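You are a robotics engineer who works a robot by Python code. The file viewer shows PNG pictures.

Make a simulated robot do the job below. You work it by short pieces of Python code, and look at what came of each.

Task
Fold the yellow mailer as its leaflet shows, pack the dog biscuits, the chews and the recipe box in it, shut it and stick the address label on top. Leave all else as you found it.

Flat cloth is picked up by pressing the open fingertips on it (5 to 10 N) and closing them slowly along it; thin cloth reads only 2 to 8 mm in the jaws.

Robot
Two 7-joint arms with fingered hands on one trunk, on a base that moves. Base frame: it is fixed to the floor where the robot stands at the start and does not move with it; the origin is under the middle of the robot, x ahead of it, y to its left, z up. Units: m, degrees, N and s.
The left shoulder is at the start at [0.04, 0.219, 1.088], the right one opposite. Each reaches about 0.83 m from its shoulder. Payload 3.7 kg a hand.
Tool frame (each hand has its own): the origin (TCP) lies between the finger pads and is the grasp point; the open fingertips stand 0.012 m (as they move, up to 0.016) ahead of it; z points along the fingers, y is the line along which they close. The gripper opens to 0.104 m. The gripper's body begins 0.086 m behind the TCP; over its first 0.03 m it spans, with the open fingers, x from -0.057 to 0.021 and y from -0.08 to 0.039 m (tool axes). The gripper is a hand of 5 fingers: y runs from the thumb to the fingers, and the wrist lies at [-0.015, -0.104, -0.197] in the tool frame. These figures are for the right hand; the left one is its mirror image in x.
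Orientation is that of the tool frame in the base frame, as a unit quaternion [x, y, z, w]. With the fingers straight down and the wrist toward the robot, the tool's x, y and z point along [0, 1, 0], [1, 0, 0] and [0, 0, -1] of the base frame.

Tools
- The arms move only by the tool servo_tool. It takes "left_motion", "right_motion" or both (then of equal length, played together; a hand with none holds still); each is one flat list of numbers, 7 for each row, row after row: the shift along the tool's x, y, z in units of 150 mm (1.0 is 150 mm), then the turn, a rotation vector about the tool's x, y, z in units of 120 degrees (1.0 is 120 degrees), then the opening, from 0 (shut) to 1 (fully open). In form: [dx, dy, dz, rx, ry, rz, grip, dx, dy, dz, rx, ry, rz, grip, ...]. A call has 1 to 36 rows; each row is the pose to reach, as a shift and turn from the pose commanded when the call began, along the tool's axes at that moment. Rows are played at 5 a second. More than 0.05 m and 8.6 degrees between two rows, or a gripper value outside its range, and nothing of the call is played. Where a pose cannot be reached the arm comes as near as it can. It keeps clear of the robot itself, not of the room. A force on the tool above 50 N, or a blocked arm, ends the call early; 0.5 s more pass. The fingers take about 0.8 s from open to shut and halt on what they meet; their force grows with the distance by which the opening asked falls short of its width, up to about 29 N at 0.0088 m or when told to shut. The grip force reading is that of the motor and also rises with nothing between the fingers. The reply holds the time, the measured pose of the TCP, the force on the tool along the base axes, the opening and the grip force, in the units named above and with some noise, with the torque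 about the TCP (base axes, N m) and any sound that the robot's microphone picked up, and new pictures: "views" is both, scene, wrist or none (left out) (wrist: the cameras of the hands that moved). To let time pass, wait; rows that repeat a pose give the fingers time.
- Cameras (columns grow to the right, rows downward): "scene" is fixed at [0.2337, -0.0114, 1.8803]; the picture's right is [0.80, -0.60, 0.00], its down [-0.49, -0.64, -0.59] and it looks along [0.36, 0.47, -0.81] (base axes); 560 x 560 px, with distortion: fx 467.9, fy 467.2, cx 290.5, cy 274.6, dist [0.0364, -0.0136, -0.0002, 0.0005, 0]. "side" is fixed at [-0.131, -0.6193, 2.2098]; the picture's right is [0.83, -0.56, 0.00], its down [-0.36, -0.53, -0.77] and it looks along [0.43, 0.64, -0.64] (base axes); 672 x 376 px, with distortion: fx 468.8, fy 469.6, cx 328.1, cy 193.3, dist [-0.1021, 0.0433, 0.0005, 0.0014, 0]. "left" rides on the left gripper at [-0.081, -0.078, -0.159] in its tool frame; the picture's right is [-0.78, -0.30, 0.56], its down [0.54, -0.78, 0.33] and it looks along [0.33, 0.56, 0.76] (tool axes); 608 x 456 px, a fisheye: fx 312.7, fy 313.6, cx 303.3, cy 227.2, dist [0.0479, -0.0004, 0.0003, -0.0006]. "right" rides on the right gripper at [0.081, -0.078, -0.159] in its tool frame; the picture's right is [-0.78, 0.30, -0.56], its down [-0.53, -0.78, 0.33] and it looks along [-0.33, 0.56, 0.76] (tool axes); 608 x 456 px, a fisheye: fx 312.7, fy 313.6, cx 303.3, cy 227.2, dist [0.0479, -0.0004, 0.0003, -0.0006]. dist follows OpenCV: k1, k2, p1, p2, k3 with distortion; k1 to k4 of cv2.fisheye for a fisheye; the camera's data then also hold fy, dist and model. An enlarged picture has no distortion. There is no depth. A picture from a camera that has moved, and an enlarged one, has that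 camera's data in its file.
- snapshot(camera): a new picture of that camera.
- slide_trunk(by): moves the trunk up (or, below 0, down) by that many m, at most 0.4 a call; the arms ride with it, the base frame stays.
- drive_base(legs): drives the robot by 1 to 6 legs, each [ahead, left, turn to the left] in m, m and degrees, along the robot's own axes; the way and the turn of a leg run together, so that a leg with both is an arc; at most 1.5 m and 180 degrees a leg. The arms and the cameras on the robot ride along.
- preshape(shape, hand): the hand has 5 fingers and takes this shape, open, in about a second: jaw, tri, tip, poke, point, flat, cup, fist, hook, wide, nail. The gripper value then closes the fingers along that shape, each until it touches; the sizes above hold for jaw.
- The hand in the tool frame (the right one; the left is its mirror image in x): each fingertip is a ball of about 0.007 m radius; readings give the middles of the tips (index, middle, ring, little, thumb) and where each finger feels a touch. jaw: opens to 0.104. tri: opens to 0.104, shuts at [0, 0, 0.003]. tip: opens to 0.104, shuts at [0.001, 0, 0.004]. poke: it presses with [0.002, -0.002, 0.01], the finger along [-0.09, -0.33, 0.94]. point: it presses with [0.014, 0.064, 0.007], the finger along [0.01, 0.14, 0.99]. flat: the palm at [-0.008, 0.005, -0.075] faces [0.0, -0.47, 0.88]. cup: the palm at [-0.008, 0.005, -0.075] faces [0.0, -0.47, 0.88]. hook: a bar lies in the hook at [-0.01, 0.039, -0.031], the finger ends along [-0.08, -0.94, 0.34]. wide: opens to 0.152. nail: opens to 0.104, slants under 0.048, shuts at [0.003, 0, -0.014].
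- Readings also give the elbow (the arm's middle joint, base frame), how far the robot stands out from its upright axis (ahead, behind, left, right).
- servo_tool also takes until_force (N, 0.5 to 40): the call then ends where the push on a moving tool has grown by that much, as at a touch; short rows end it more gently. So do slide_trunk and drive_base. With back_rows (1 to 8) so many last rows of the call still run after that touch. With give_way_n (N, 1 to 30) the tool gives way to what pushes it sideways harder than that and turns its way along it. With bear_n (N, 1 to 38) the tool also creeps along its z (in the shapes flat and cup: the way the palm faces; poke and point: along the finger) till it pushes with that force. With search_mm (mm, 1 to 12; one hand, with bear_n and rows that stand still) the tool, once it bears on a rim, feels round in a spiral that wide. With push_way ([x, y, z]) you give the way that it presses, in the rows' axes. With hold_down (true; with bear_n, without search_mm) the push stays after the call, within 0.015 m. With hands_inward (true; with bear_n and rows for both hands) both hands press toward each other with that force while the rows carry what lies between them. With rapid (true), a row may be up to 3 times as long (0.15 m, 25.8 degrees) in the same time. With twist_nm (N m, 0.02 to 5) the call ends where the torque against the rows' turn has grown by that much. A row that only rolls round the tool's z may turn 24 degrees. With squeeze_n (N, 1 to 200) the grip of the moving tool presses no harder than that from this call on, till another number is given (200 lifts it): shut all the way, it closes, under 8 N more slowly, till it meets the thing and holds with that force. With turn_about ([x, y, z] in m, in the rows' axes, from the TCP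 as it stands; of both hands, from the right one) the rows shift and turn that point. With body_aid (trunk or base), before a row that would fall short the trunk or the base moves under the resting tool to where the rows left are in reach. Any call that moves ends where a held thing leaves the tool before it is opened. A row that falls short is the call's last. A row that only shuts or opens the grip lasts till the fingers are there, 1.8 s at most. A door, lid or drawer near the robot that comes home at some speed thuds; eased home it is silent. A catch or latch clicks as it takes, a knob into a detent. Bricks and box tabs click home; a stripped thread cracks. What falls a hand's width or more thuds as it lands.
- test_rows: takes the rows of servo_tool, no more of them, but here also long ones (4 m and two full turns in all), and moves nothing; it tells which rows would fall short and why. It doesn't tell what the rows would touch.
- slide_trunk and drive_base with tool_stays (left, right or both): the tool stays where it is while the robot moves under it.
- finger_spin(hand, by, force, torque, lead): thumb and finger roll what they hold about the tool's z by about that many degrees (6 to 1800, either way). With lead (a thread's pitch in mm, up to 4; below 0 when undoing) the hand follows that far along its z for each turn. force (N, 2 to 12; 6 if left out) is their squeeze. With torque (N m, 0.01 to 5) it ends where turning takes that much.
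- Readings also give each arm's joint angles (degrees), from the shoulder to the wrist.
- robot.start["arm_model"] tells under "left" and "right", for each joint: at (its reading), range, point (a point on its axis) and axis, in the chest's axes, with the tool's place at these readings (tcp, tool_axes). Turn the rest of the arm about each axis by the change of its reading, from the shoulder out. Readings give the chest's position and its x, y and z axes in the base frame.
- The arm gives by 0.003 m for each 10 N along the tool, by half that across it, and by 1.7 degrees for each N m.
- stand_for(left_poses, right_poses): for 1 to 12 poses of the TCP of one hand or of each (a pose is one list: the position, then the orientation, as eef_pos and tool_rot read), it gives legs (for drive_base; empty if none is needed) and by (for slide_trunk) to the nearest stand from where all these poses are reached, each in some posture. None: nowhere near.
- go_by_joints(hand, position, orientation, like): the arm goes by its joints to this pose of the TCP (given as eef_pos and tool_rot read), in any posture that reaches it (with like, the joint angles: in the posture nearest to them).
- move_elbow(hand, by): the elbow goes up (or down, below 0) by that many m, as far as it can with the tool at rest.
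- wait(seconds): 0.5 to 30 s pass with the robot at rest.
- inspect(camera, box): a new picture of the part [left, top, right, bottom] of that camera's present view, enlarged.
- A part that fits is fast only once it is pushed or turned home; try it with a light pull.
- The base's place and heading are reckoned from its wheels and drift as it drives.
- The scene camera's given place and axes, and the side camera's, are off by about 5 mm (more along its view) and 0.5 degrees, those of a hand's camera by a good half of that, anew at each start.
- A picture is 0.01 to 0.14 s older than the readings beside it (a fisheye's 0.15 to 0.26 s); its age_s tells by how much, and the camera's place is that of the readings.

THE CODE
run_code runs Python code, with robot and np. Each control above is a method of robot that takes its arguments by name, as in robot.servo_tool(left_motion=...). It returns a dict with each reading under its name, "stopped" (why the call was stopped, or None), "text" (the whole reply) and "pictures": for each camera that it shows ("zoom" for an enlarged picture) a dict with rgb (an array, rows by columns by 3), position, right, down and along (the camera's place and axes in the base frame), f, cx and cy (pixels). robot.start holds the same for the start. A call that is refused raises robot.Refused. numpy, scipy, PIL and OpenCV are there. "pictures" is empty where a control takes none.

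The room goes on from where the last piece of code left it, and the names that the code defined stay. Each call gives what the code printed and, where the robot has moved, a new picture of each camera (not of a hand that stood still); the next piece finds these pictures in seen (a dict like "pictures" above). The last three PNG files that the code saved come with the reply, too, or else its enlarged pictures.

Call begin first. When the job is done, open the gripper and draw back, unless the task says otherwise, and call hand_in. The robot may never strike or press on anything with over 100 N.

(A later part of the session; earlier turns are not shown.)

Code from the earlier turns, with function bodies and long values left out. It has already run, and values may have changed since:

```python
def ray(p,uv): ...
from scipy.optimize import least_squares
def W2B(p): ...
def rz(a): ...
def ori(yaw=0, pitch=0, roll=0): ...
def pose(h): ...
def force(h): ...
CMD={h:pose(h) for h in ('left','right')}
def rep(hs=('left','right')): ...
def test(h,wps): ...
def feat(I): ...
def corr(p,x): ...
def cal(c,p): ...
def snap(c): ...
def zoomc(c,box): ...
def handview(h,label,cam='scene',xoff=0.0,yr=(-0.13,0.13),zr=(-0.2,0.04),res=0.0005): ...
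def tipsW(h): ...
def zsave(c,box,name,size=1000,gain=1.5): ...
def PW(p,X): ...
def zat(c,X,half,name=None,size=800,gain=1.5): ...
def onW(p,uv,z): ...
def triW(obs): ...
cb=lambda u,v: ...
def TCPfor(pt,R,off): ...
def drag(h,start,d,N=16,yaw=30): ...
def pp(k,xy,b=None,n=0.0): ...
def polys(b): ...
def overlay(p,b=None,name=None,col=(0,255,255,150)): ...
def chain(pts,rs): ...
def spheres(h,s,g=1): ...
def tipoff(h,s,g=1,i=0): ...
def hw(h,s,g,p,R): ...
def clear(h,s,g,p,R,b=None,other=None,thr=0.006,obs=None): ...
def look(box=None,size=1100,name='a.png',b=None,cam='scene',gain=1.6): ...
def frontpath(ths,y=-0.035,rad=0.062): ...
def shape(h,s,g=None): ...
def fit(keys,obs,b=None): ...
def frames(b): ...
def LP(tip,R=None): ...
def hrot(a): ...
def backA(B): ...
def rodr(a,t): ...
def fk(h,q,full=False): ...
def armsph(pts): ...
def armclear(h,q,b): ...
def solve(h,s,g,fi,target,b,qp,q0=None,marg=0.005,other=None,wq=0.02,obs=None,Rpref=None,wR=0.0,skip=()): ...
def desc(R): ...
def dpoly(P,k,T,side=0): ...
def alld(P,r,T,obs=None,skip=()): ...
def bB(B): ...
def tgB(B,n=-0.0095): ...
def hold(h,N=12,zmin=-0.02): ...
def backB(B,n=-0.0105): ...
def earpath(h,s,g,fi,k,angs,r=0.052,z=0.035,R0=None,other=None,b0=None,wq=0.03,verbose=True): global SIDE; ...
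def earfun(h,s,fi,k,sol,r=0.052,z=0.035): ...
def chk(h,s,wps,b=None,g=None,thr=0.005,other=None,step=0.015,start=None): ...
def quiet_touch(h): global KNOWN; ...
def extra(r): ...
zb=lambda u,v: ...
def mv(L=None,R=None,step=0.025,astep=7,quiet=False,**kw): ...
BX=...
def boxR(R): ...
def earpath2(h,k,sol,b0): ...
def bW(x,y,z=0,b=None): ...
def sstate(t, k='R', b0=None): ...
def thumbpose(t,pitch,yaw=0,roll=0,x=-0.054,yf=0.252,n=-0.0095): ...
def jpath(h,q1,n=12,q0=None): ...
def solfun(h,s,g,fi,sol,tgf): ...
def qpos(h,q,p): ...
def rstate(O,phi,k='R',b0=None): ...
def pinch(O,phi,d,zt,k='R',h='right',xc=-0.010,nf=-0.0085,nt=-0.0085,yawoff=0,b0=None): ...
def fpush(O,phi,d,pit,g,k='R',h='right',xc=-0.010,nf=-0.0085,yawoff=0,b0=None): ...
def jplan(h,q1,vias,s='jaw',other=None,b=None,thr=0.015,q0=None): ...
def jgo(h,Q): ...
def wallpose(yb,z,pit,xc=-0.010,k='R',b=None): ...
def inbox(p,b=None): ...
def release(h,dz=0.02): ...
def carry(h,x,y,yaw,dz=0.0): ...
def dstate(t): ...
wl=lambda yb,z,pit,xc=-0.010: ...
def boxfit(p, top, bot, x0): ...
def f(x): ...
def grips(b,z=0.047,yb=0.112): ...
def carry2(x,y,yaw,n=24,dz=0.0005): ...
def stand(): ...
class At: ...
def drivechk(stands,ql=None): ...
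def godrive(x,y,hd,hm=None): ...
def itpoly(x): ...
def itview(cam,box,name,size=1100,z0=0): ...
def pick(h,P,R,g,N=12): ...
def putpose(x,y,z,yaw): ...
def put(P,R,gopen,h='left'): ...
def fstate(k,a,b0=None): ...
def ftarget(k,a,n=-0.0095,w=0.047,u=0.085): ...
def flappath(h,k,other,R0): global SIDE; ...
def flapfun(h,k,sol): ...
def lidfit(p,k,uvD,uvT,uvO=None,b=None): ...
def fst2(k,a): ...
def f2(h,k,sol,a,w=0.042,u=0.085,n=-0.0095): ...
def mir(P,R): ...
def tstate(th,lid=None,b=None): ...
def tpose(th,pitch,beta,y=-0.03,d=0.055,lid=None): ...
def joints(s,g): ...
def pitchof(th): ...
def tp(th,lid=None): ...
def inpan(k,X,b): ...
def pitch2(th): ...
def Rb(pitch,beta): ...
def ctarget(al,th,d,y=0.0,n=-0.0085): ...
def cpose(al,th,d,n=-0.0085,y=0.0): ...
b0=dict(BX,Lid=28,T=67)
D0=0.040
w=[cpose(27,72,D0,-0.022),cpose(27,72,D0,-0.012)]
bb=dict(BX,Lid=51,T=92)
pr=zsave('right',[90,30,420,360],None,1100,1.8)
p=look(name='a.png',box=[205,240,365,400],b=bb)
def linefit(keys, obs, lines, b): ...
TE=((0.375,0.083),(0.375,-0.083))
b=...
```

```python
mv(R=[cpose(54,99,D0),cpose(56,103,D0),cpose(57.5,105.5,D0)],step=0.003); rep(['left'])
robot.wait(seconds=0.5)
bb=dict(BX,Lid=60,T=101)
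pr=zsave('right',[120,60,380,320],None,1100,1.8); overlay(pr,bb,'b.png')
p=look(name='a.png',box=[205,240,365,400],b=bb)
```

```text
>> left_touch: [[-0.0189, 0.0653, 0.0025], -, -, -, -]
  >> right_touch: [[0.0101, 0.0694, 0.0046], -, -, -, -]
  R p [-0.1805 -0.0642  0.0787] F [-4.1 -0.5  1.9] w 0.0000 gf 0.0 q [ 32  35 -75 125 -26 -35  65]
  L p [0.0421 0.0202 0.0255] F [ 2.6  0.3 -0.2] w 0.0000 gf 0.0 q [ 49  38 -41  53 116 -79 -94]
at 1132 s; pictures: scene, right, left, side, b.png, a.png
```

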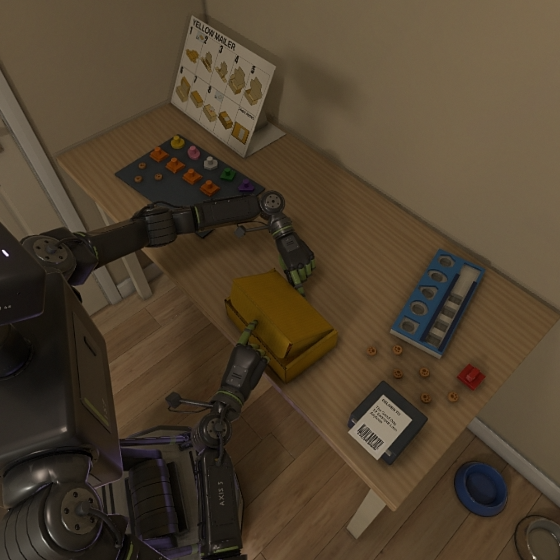

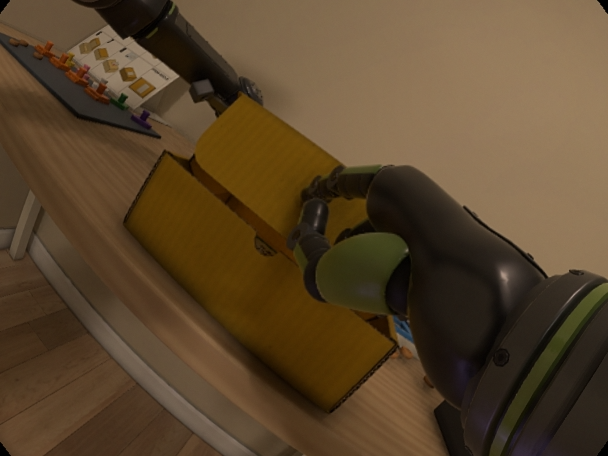

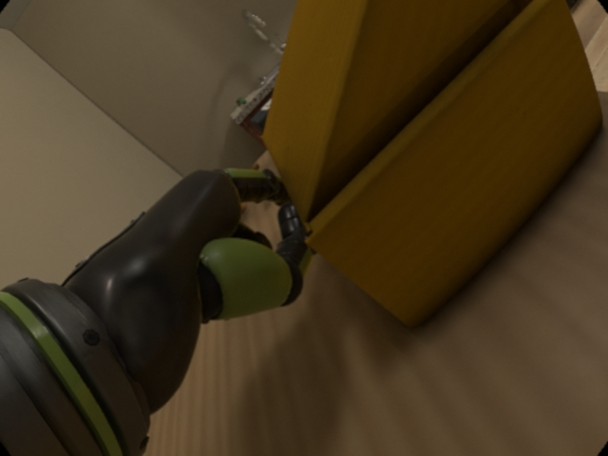

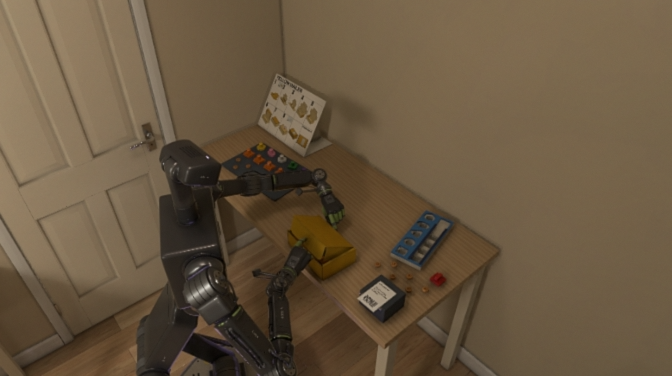

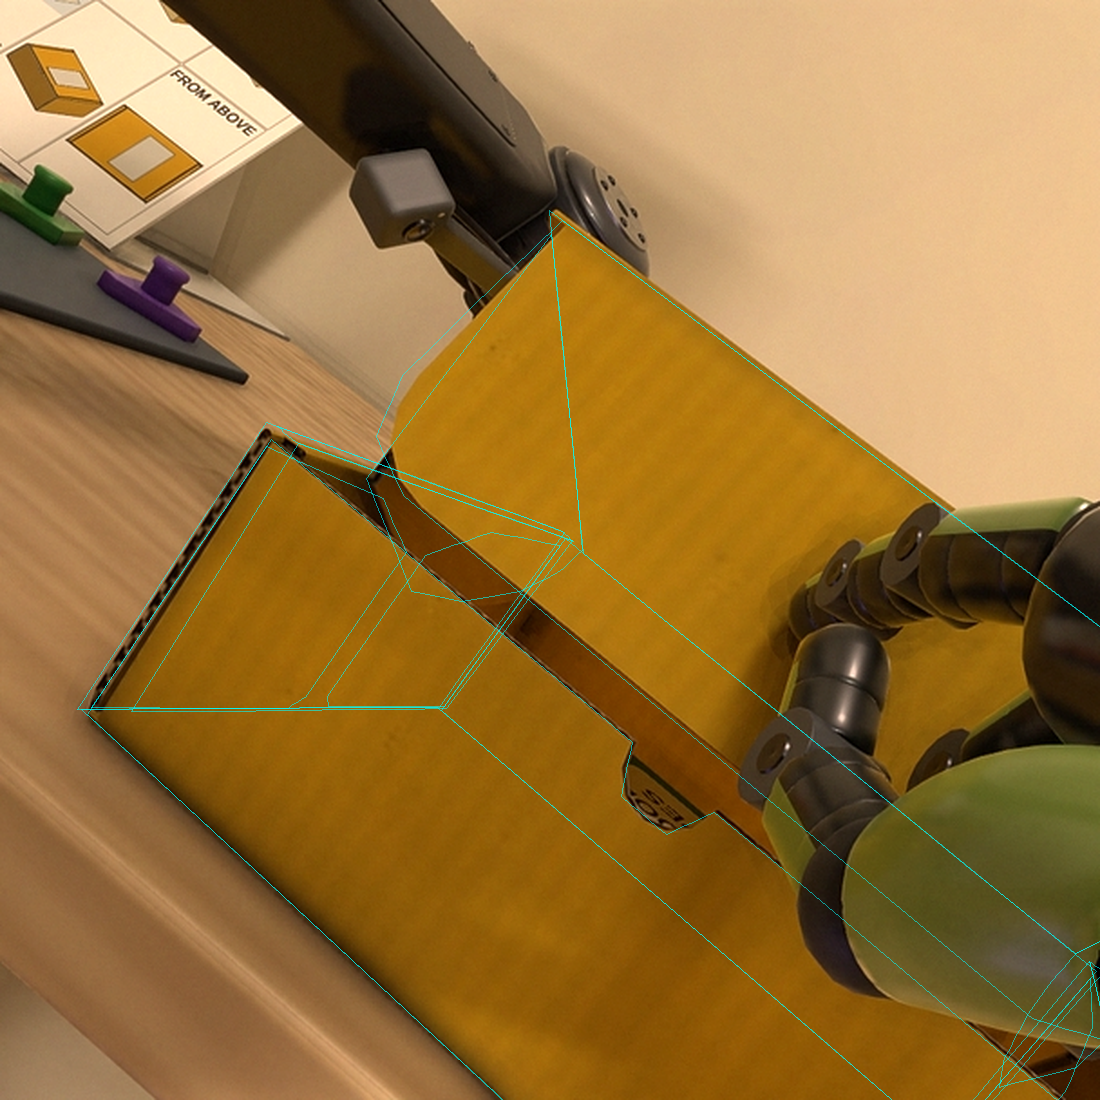

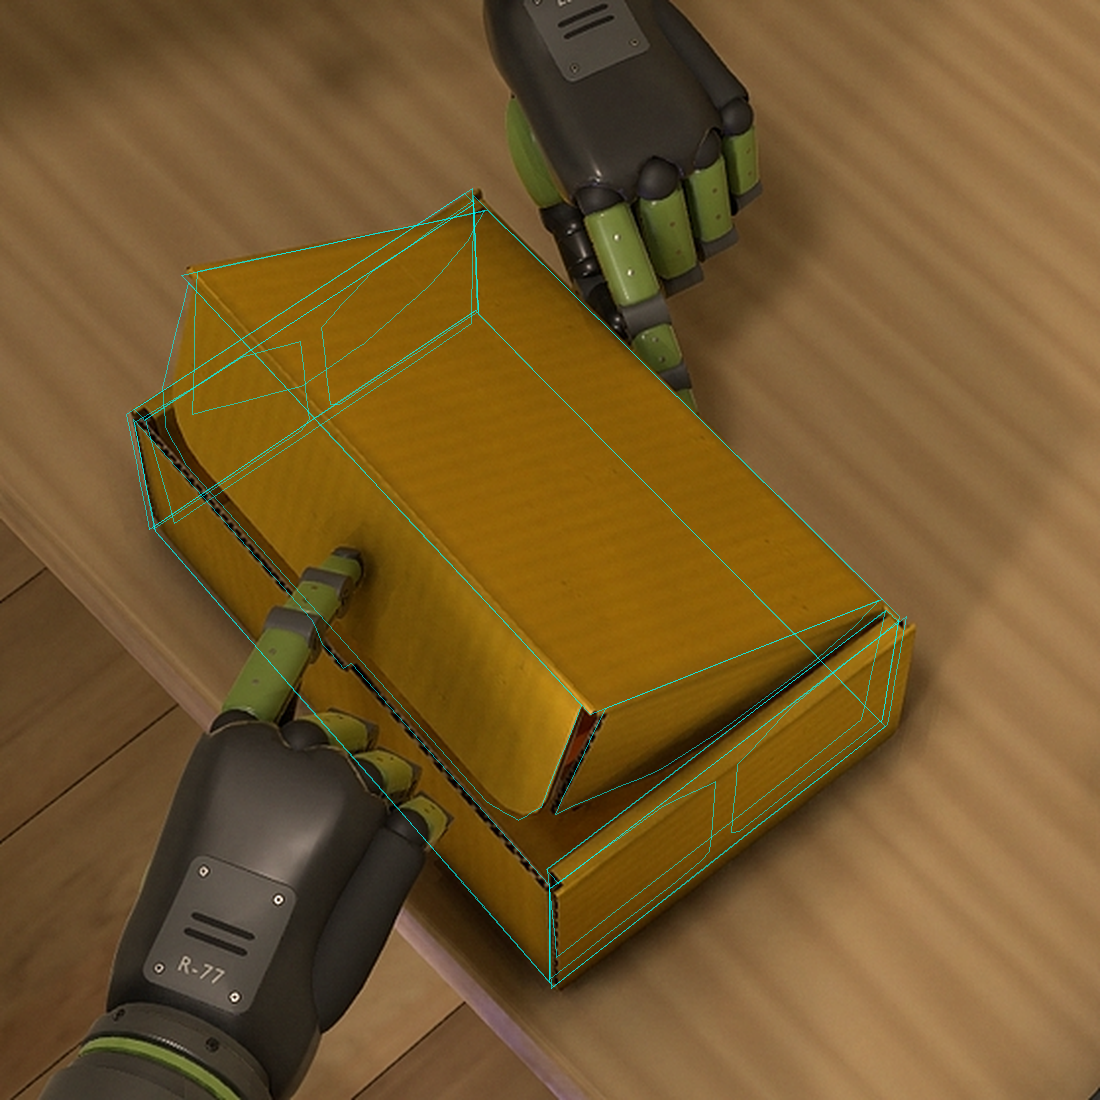

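```python
ps=zsave('scene',[250,325,300,375],'a.png',1000,1.9)
pr=zsave('right',[150,140,290,280],'b.png',1000,2.0)
```

```text
at 1132 s; pictures: a.png, b.png
```

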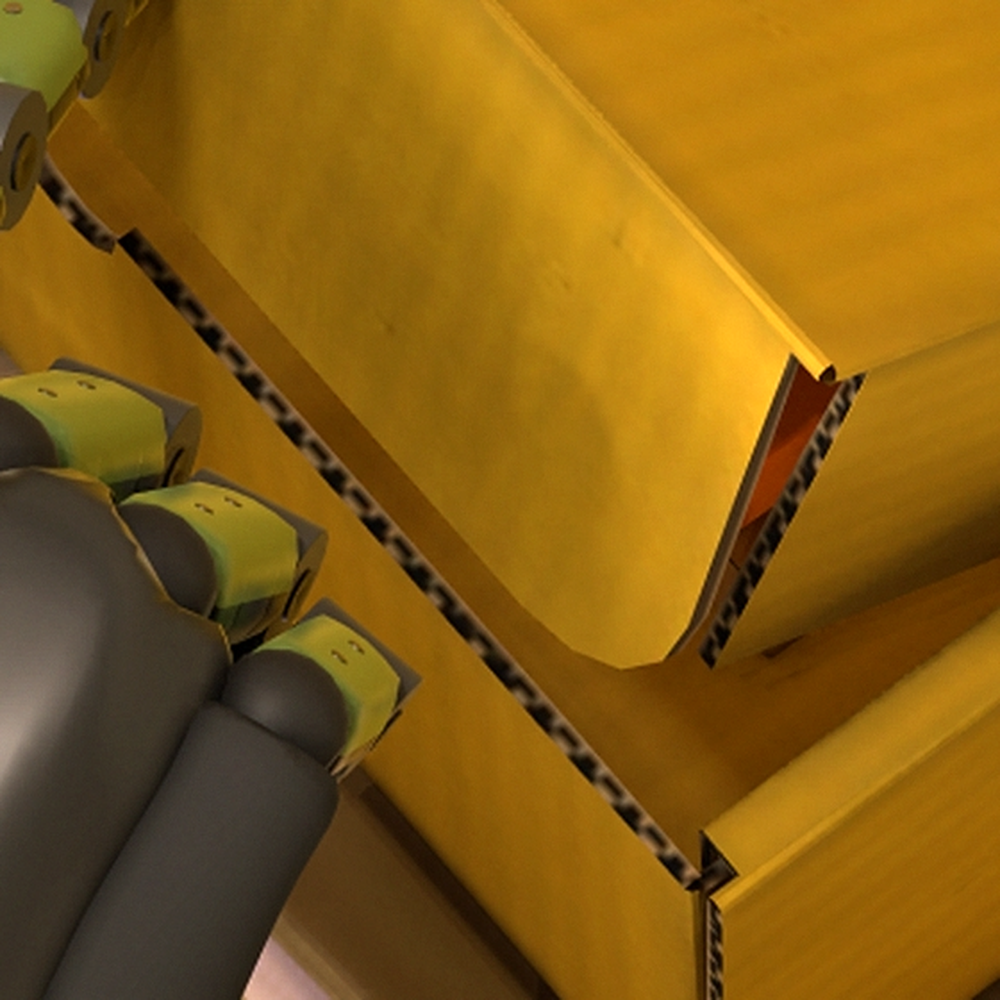

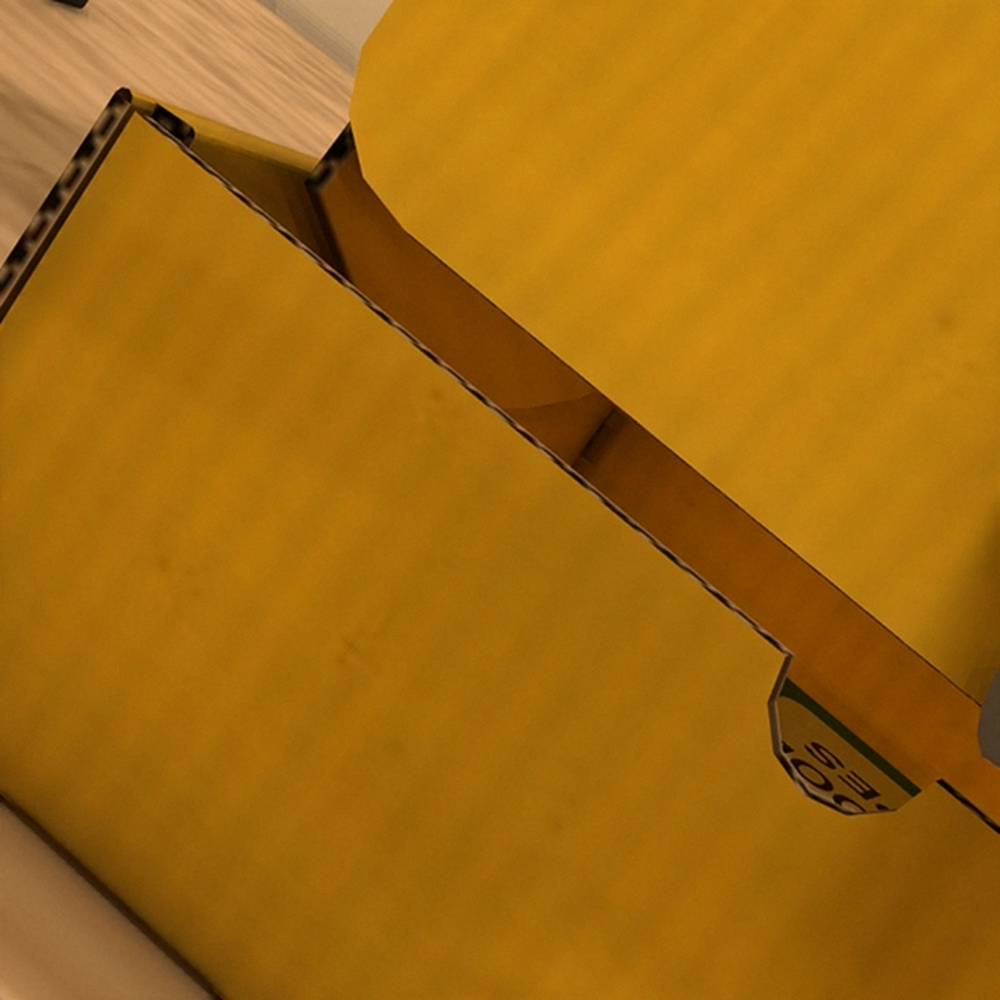

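```python
def edgexz(obs):
    def f(x):
        A0=W2B(bW(x[0],0.08,x[1])); A1=W2B(bW(x[0],-0.08,x[1])); o=[]
        for p_,uv in obs:
            d=ray(p_,uv)[0]; n=np.cross(d,A1-A0); n/=np.linalg.norm(n); o.append(n@(A0-p_['position'])*1000)
        return o
    s=least_squares(f,[-0.075,0.08]); return s.x*1000,np.round(s.fun,1)
a,ra=edgexz([(ps,(200,245)),(ps,(520,603)),(pr,(405,231)),(pr,(980,708))])
c,rc=edgexz([(ps,(136,232)),(ps,(703,875)),(pr,(790,653)),(pr,(345,276))])
print(a,ra,c,rc,a-c)
hx=np.array([c[0]+152.5,77.])
print('radius tuck',np.linalg.norm(a-hx),'wall',np.linalg.norm(c-hx))
```

```text
[-73.4122  84.8971] [ 0. -0. -0.  0.] [-75.86    76.5778] [ 0.3 -0.3 -0.1  0.1] [2.4478 8.3193]
radius tuck 150.25982058196428 wall 152.500584343268
at 1132 s; pictures: none, as the robot has not moved
```

```python
mv(R=[cpose(al,105.5,D0) for al in (59.5,61.5,63.5)],step=0.003); rep(['left'])
ps=zsave('scene',[240,300,330,390],'c.png',800,1.9)
if abs(force('right')[2])<5:
    mv(R=[cpose(66,105,D0),cpose(68.5,104,D0),cpose(71,103,D0)],step=0.003); rep(['left'])
robot.wait(seconds=0.5)
bb=dict(BX,Lid=73,T=101)
pr=zsave('right',[120,60,380,320],None,1100,1.8); overlay(pr,bb,'b.png')
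p=look(name='a.png',box=[205,240,365,400],b=bb)
```

```text
>> left_touch: [[-0.0201, 0.0646, 0.0008], -, -, -, -]
  >> right_touch: [[0.0117, 0.0684, 0.0047], -, -, -, -]
  R p [-0.1832 -0.0628  0.0636] F [-3.8  0.7  1.4] w 0.0959 gf 0.0 q [ 29  35 -75 123 -30 -33  68]
  L p [0.0423 0.0199 0.0253] F [ 2.9 -0.   0.4] w 0.0959 gf 0.0 q [ 49  38 -41  53 116 -78 -93]
  >> left_touch: [[-0.0194, 0.0647, -0.0009], -, -, -, -]
  >> right_touch: [[0.0106, 0.0692, 0.0061], -, -, -, -]
  R p [-0.1871 -0.0639  0.043 ] F [-3.3 -0.6  1.3] w 0.0000 gf 0.0 q [ 26  35 -74 121 -34 -30  69]
  L p [0.0424 0.0201 0.0251] F [3.8 0.5 0.3] w 0.0959 gf 0.1 q [ 49  38 -41  53 116 -78 -94]
at 1136 s; pictures: scene, right, left, side, c.png, b.png, a.png
```

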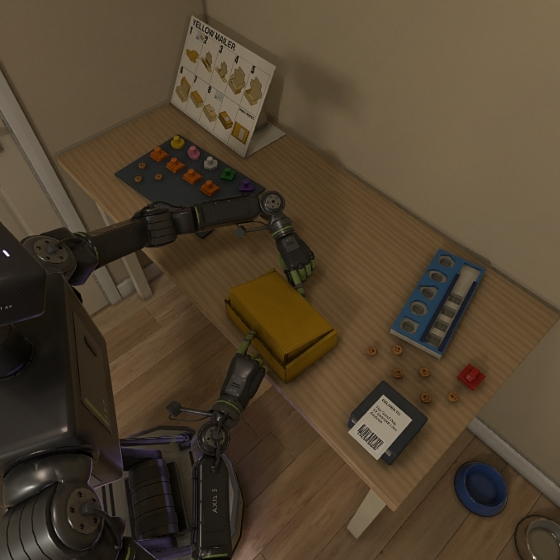

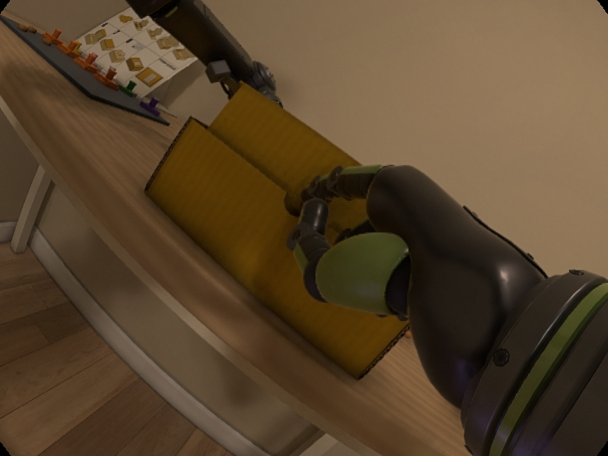

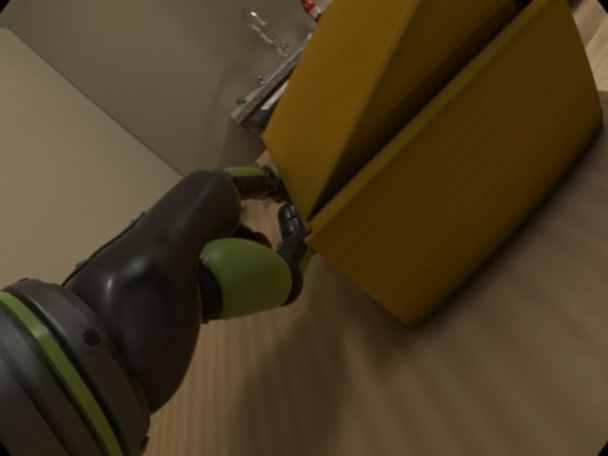

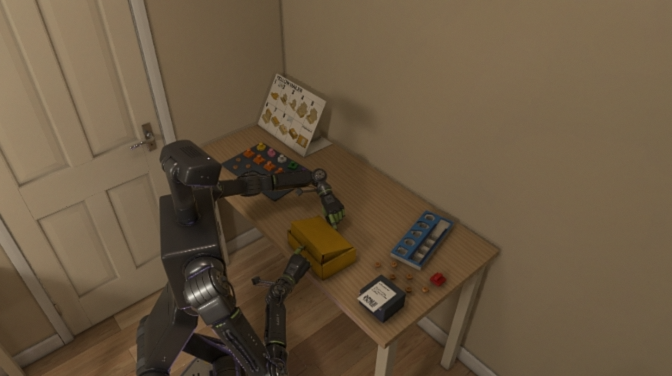

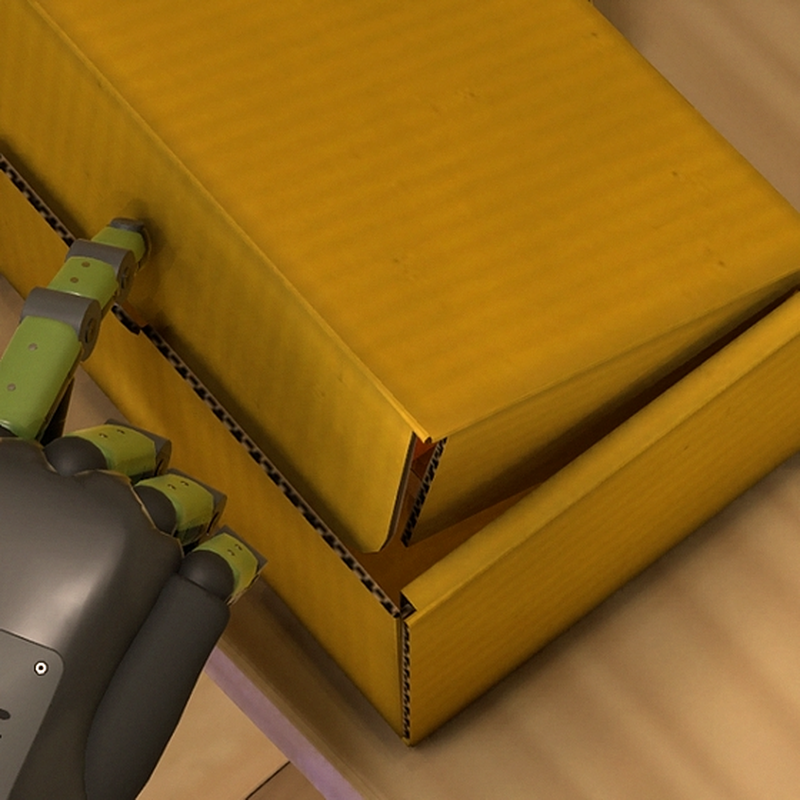

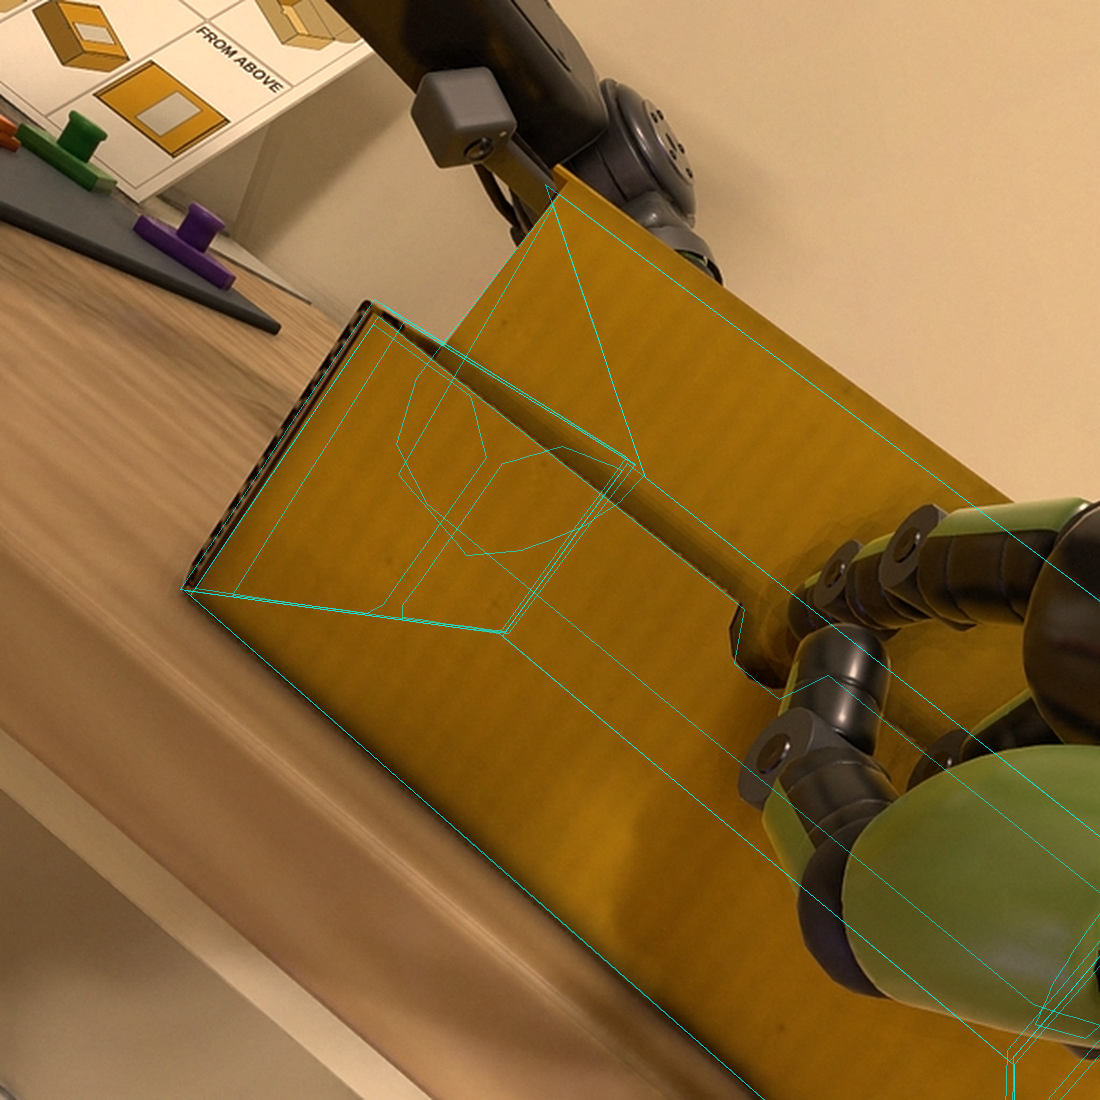

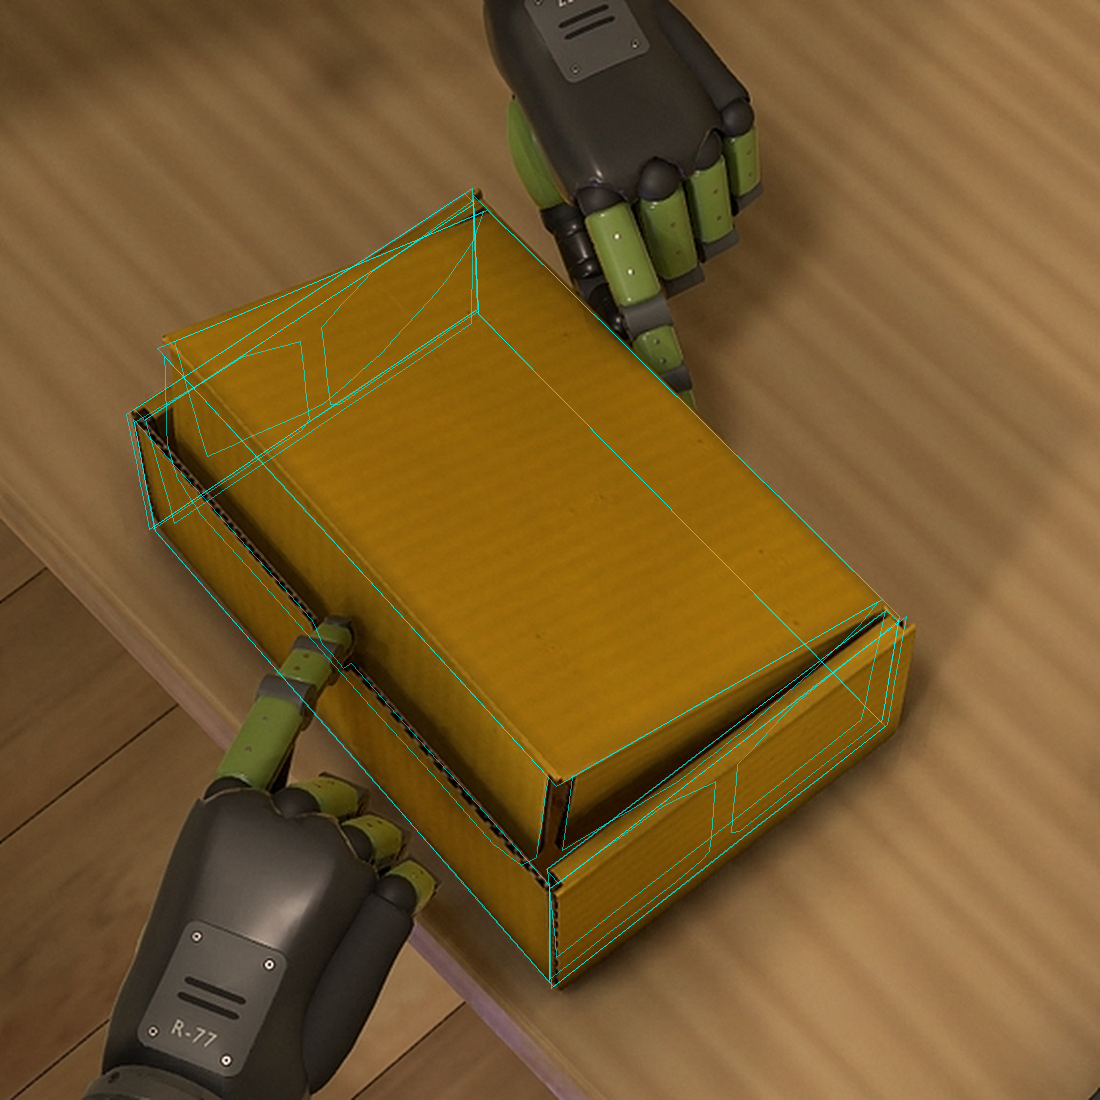

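```python
P,R=CMD['right']; ex=rz(BX['yaw'])@np.array([1.,0,0])
mv(R=[(P-ex*0.004+[0,0,-0.001],R),(P-ex*0.008+[0,0,-0.001],R),(P-ex*0.02+[0,0,0.004],R)],step=0.002)
robot.wait(seconds=0.8)
p=look(name='a.png',box=[205,240,365,400],b=dict(BX,Lid=72,T=101))
```

```text
R p [-0.2054 -0.0611  0.0466] F [ 0.6 -0.5  0.5] w 0.0000 gf 0.0 q [ 23  36 -74 124 -35 -32  68]
at 1140 s; pictures: scene, right, side, a.png
```

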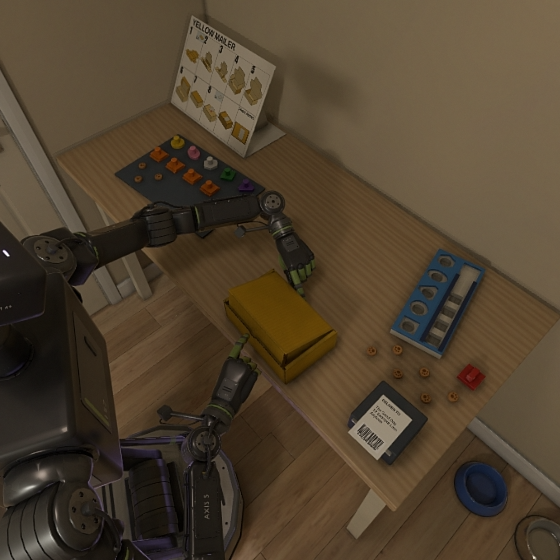

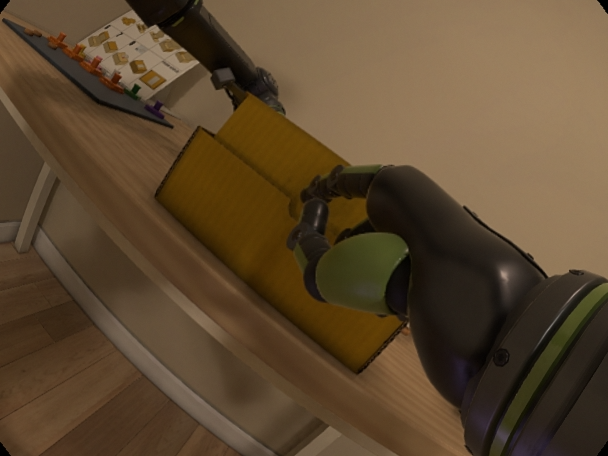

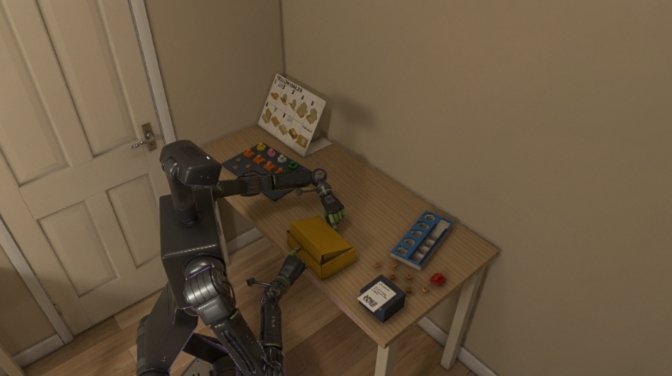

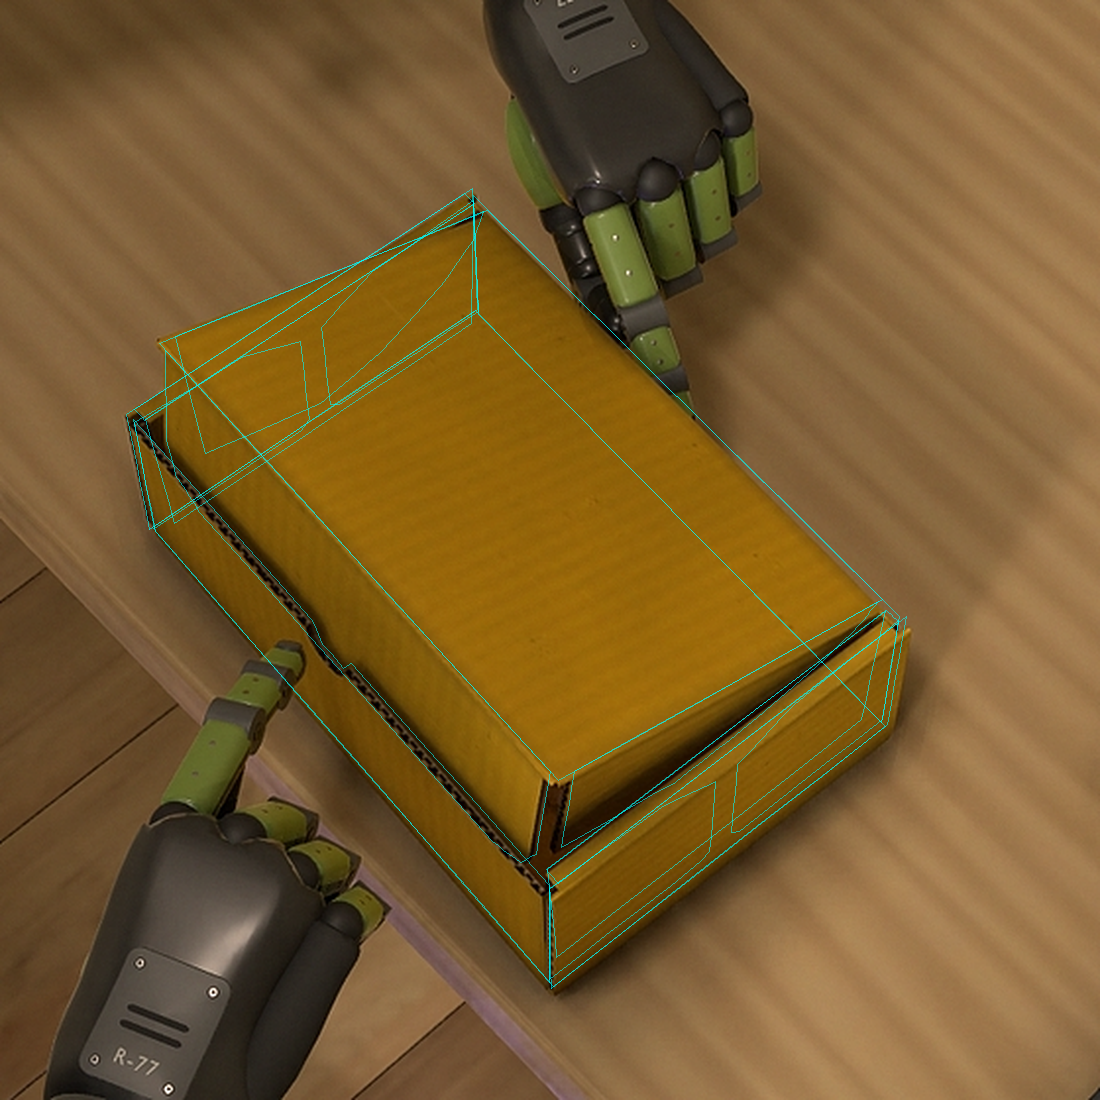

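```python
BX.update(Lid=72,T=101,x=-0.0755)
Rp=ori(BX['yaw']+28,22)
def lpose(al,n=-0.0085,u=0.128,y=0.0): return TCPfor(pp('Lid',(0.154+u,y),dict(BX,Lid=al),n=n),Rp,tipoff('right','point',1,0)),Rp
P,R=CMD['right']
w=[(P+[0.005,0,0.08],ori(BX['yaw']+28,33)),lpose(72,-0.04),lpose(72,-0.016)]
chk('right','point',w,thr=0.015,other=('left','point',1,*pose('left'))); r=test('right',w+[lpose(90)])
assert 'every row is in reach' in r['text']
mv(R=w,step=0.015)
for als in ((72,75,78),(81,84),(86,88)):
    mv(R=[lpose(al) for al in als],step=0.003)
    if force('right')[2]>8: break
robot.wait(seconds=0.5)
p=look(name='a.png',box=[205,240,365,400],b=dict(BX,Lid=88,T=92))
```

```text
chk [((8, 11), ('Lid', 'idxT')), ((13, 11), ('Lid', 'mid')), ((13, 11), ('T', 'mid')), ((15, 11), ('Lid', 'ring')), ((15, 11), ('T', 'ring'))]
  >> every row is in reach
  >> right fingertips at the last pose, as now bent (base frame): [[0.509, 0.46, 0.936], [0.449, 0.396, 0.963], [0.452, 0.38, 0.968], [0.457, 0.369, 0.971], [0.474, 0.444, 0.949]]
  R p [-0.1656 -0.0713  0.1085] F [-0.2 -0.2 -0.4] w 0.0000 gf 0.1 q [ 58  29 -79 127  20 -60  52]
  >> right_touch: [[0.0136, 0.0591, 0.0052], -, -, -, -]
  R p [-0.1709 -0.072   0.0904] F [-0.   0.5  1.9] w 0.0000 gf 0.1 q [ 55  30 -80 127  17 -58  52]
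  >> right_touch: [[0.0142, 0.0595, 0.0053], -, -, -, -]
  R p [-0.1751 -0.0698  0.0762] F [-0.6 -0.1  1. ] w 0.0958 gf 0.1 q [ 53  30 -81 126  14 -57  52]
  >> right_touch: [[0.0139, 0.0601, 0.0057], -, -, -, -]
  R p [-0.1752 -0.0704  0.0681] F [ 0.2 -0.2  1.3] w 0.0958 gf 0.1 q [ 52  30 -81 125  13 -56  52]
at 1148 s; pictures: scene, right, side, a.png
```

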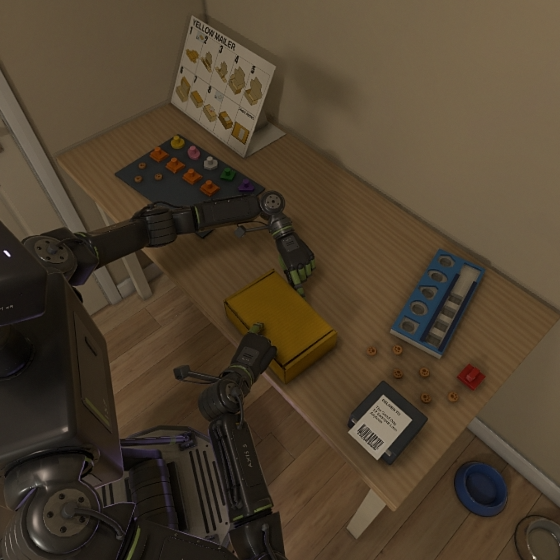

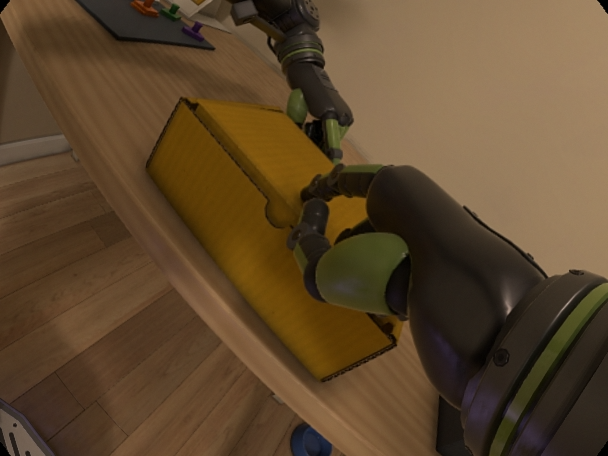

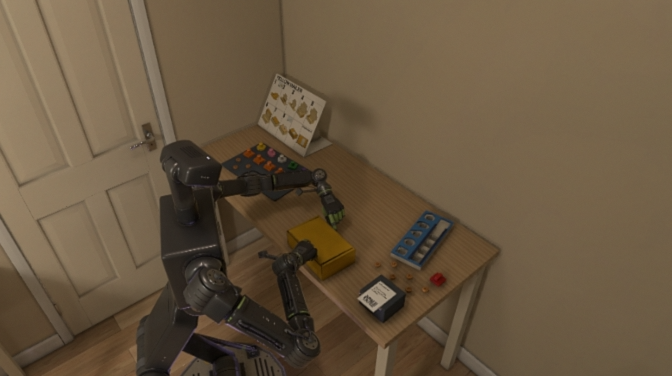

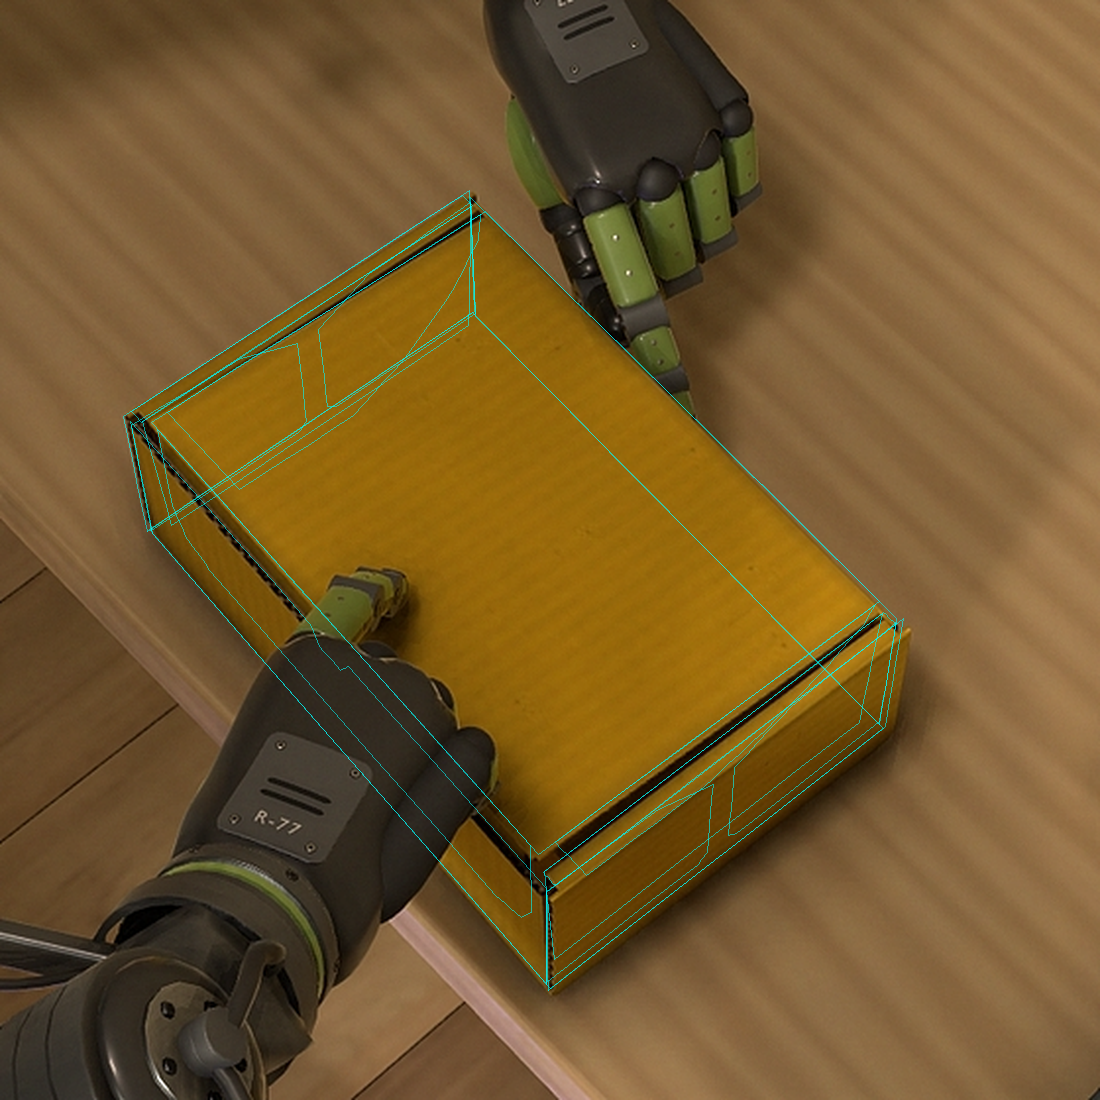

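```python
for al in (89.5,91,92.5,94):
    r=mv(R=[lpose(al)+(None,3)],step=0.002); print(al,inbox(tipsW('right'))[0])
    if force('right')[2]>6: break
robot.wait(seconds=1.0)
pr1=zsave('right',[120,60,380,320],'c.png',900,1.8)
P,R=CMD['right']
mv(R=[(P+[0,0,0.01],R),(P+[0,0,0.04],R)],step=0.004)
robot.wait(seconds=1.5)
pr=zsave('right',[120,90,380,350],'b.png',1100,1.8)
p=zsave('scene',[205,240,365,400],'a.png',1100,1.6)
```

```text
>> right_touch: [[0.014, 0.059, 0.0054], -, -, -, -]
  R p [-0.1757 -0.0696  0.0657] F [1.5 0.5 0.6] w 0.0958 gf 0.2 q [ 51  30 -82 125  12 -56  52]
89.5 [-0.0534 -0.0006  0.0873]
  >> right_touch: [[0.0146, 0.0599, 0.0059], -, -, -, -]
  R p [-0.1764 -0.0695  0.0609] F [-1.  -0.8  0.9] w 0.0000 gf 0.0 q [ 51  30 -82 125  12 -55  52]
91 [-0.0542 -0.0003  0.0825]
  >> right_touch: [[0.0135, 0.0614, 0.0055], -, -, -, -]
  R p [-0.1763 -0.0702  0.0573] F [ 0.1 -0.   0.8] w 0.0955 gf 0.1 q [ 51  30 -83 124  11 -55  53]
92.5 [-0.0543 -0.0018  0.0804]
  >> right_touch: [[0.0146, 0.0622, 0.0034], -, -, -, -]
  R p [-0.1771 -0.0695  0.0561] F [-1.2  0.   3.7] w 0.0000 gf 0.0 q [ 50  31 -82 124  10 -54  53]
94 [-0.054   0.0001  0.0794]
  R p [-0.1762 -0.0692  0.0948] F [ 0.   0.  -0.7] w 0.0000 gf 0.0 q [ 55  30 -80 128  17 -60  52]
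at 1157 s; pictures: scene, right, side, c.png, b.png, a.png
```

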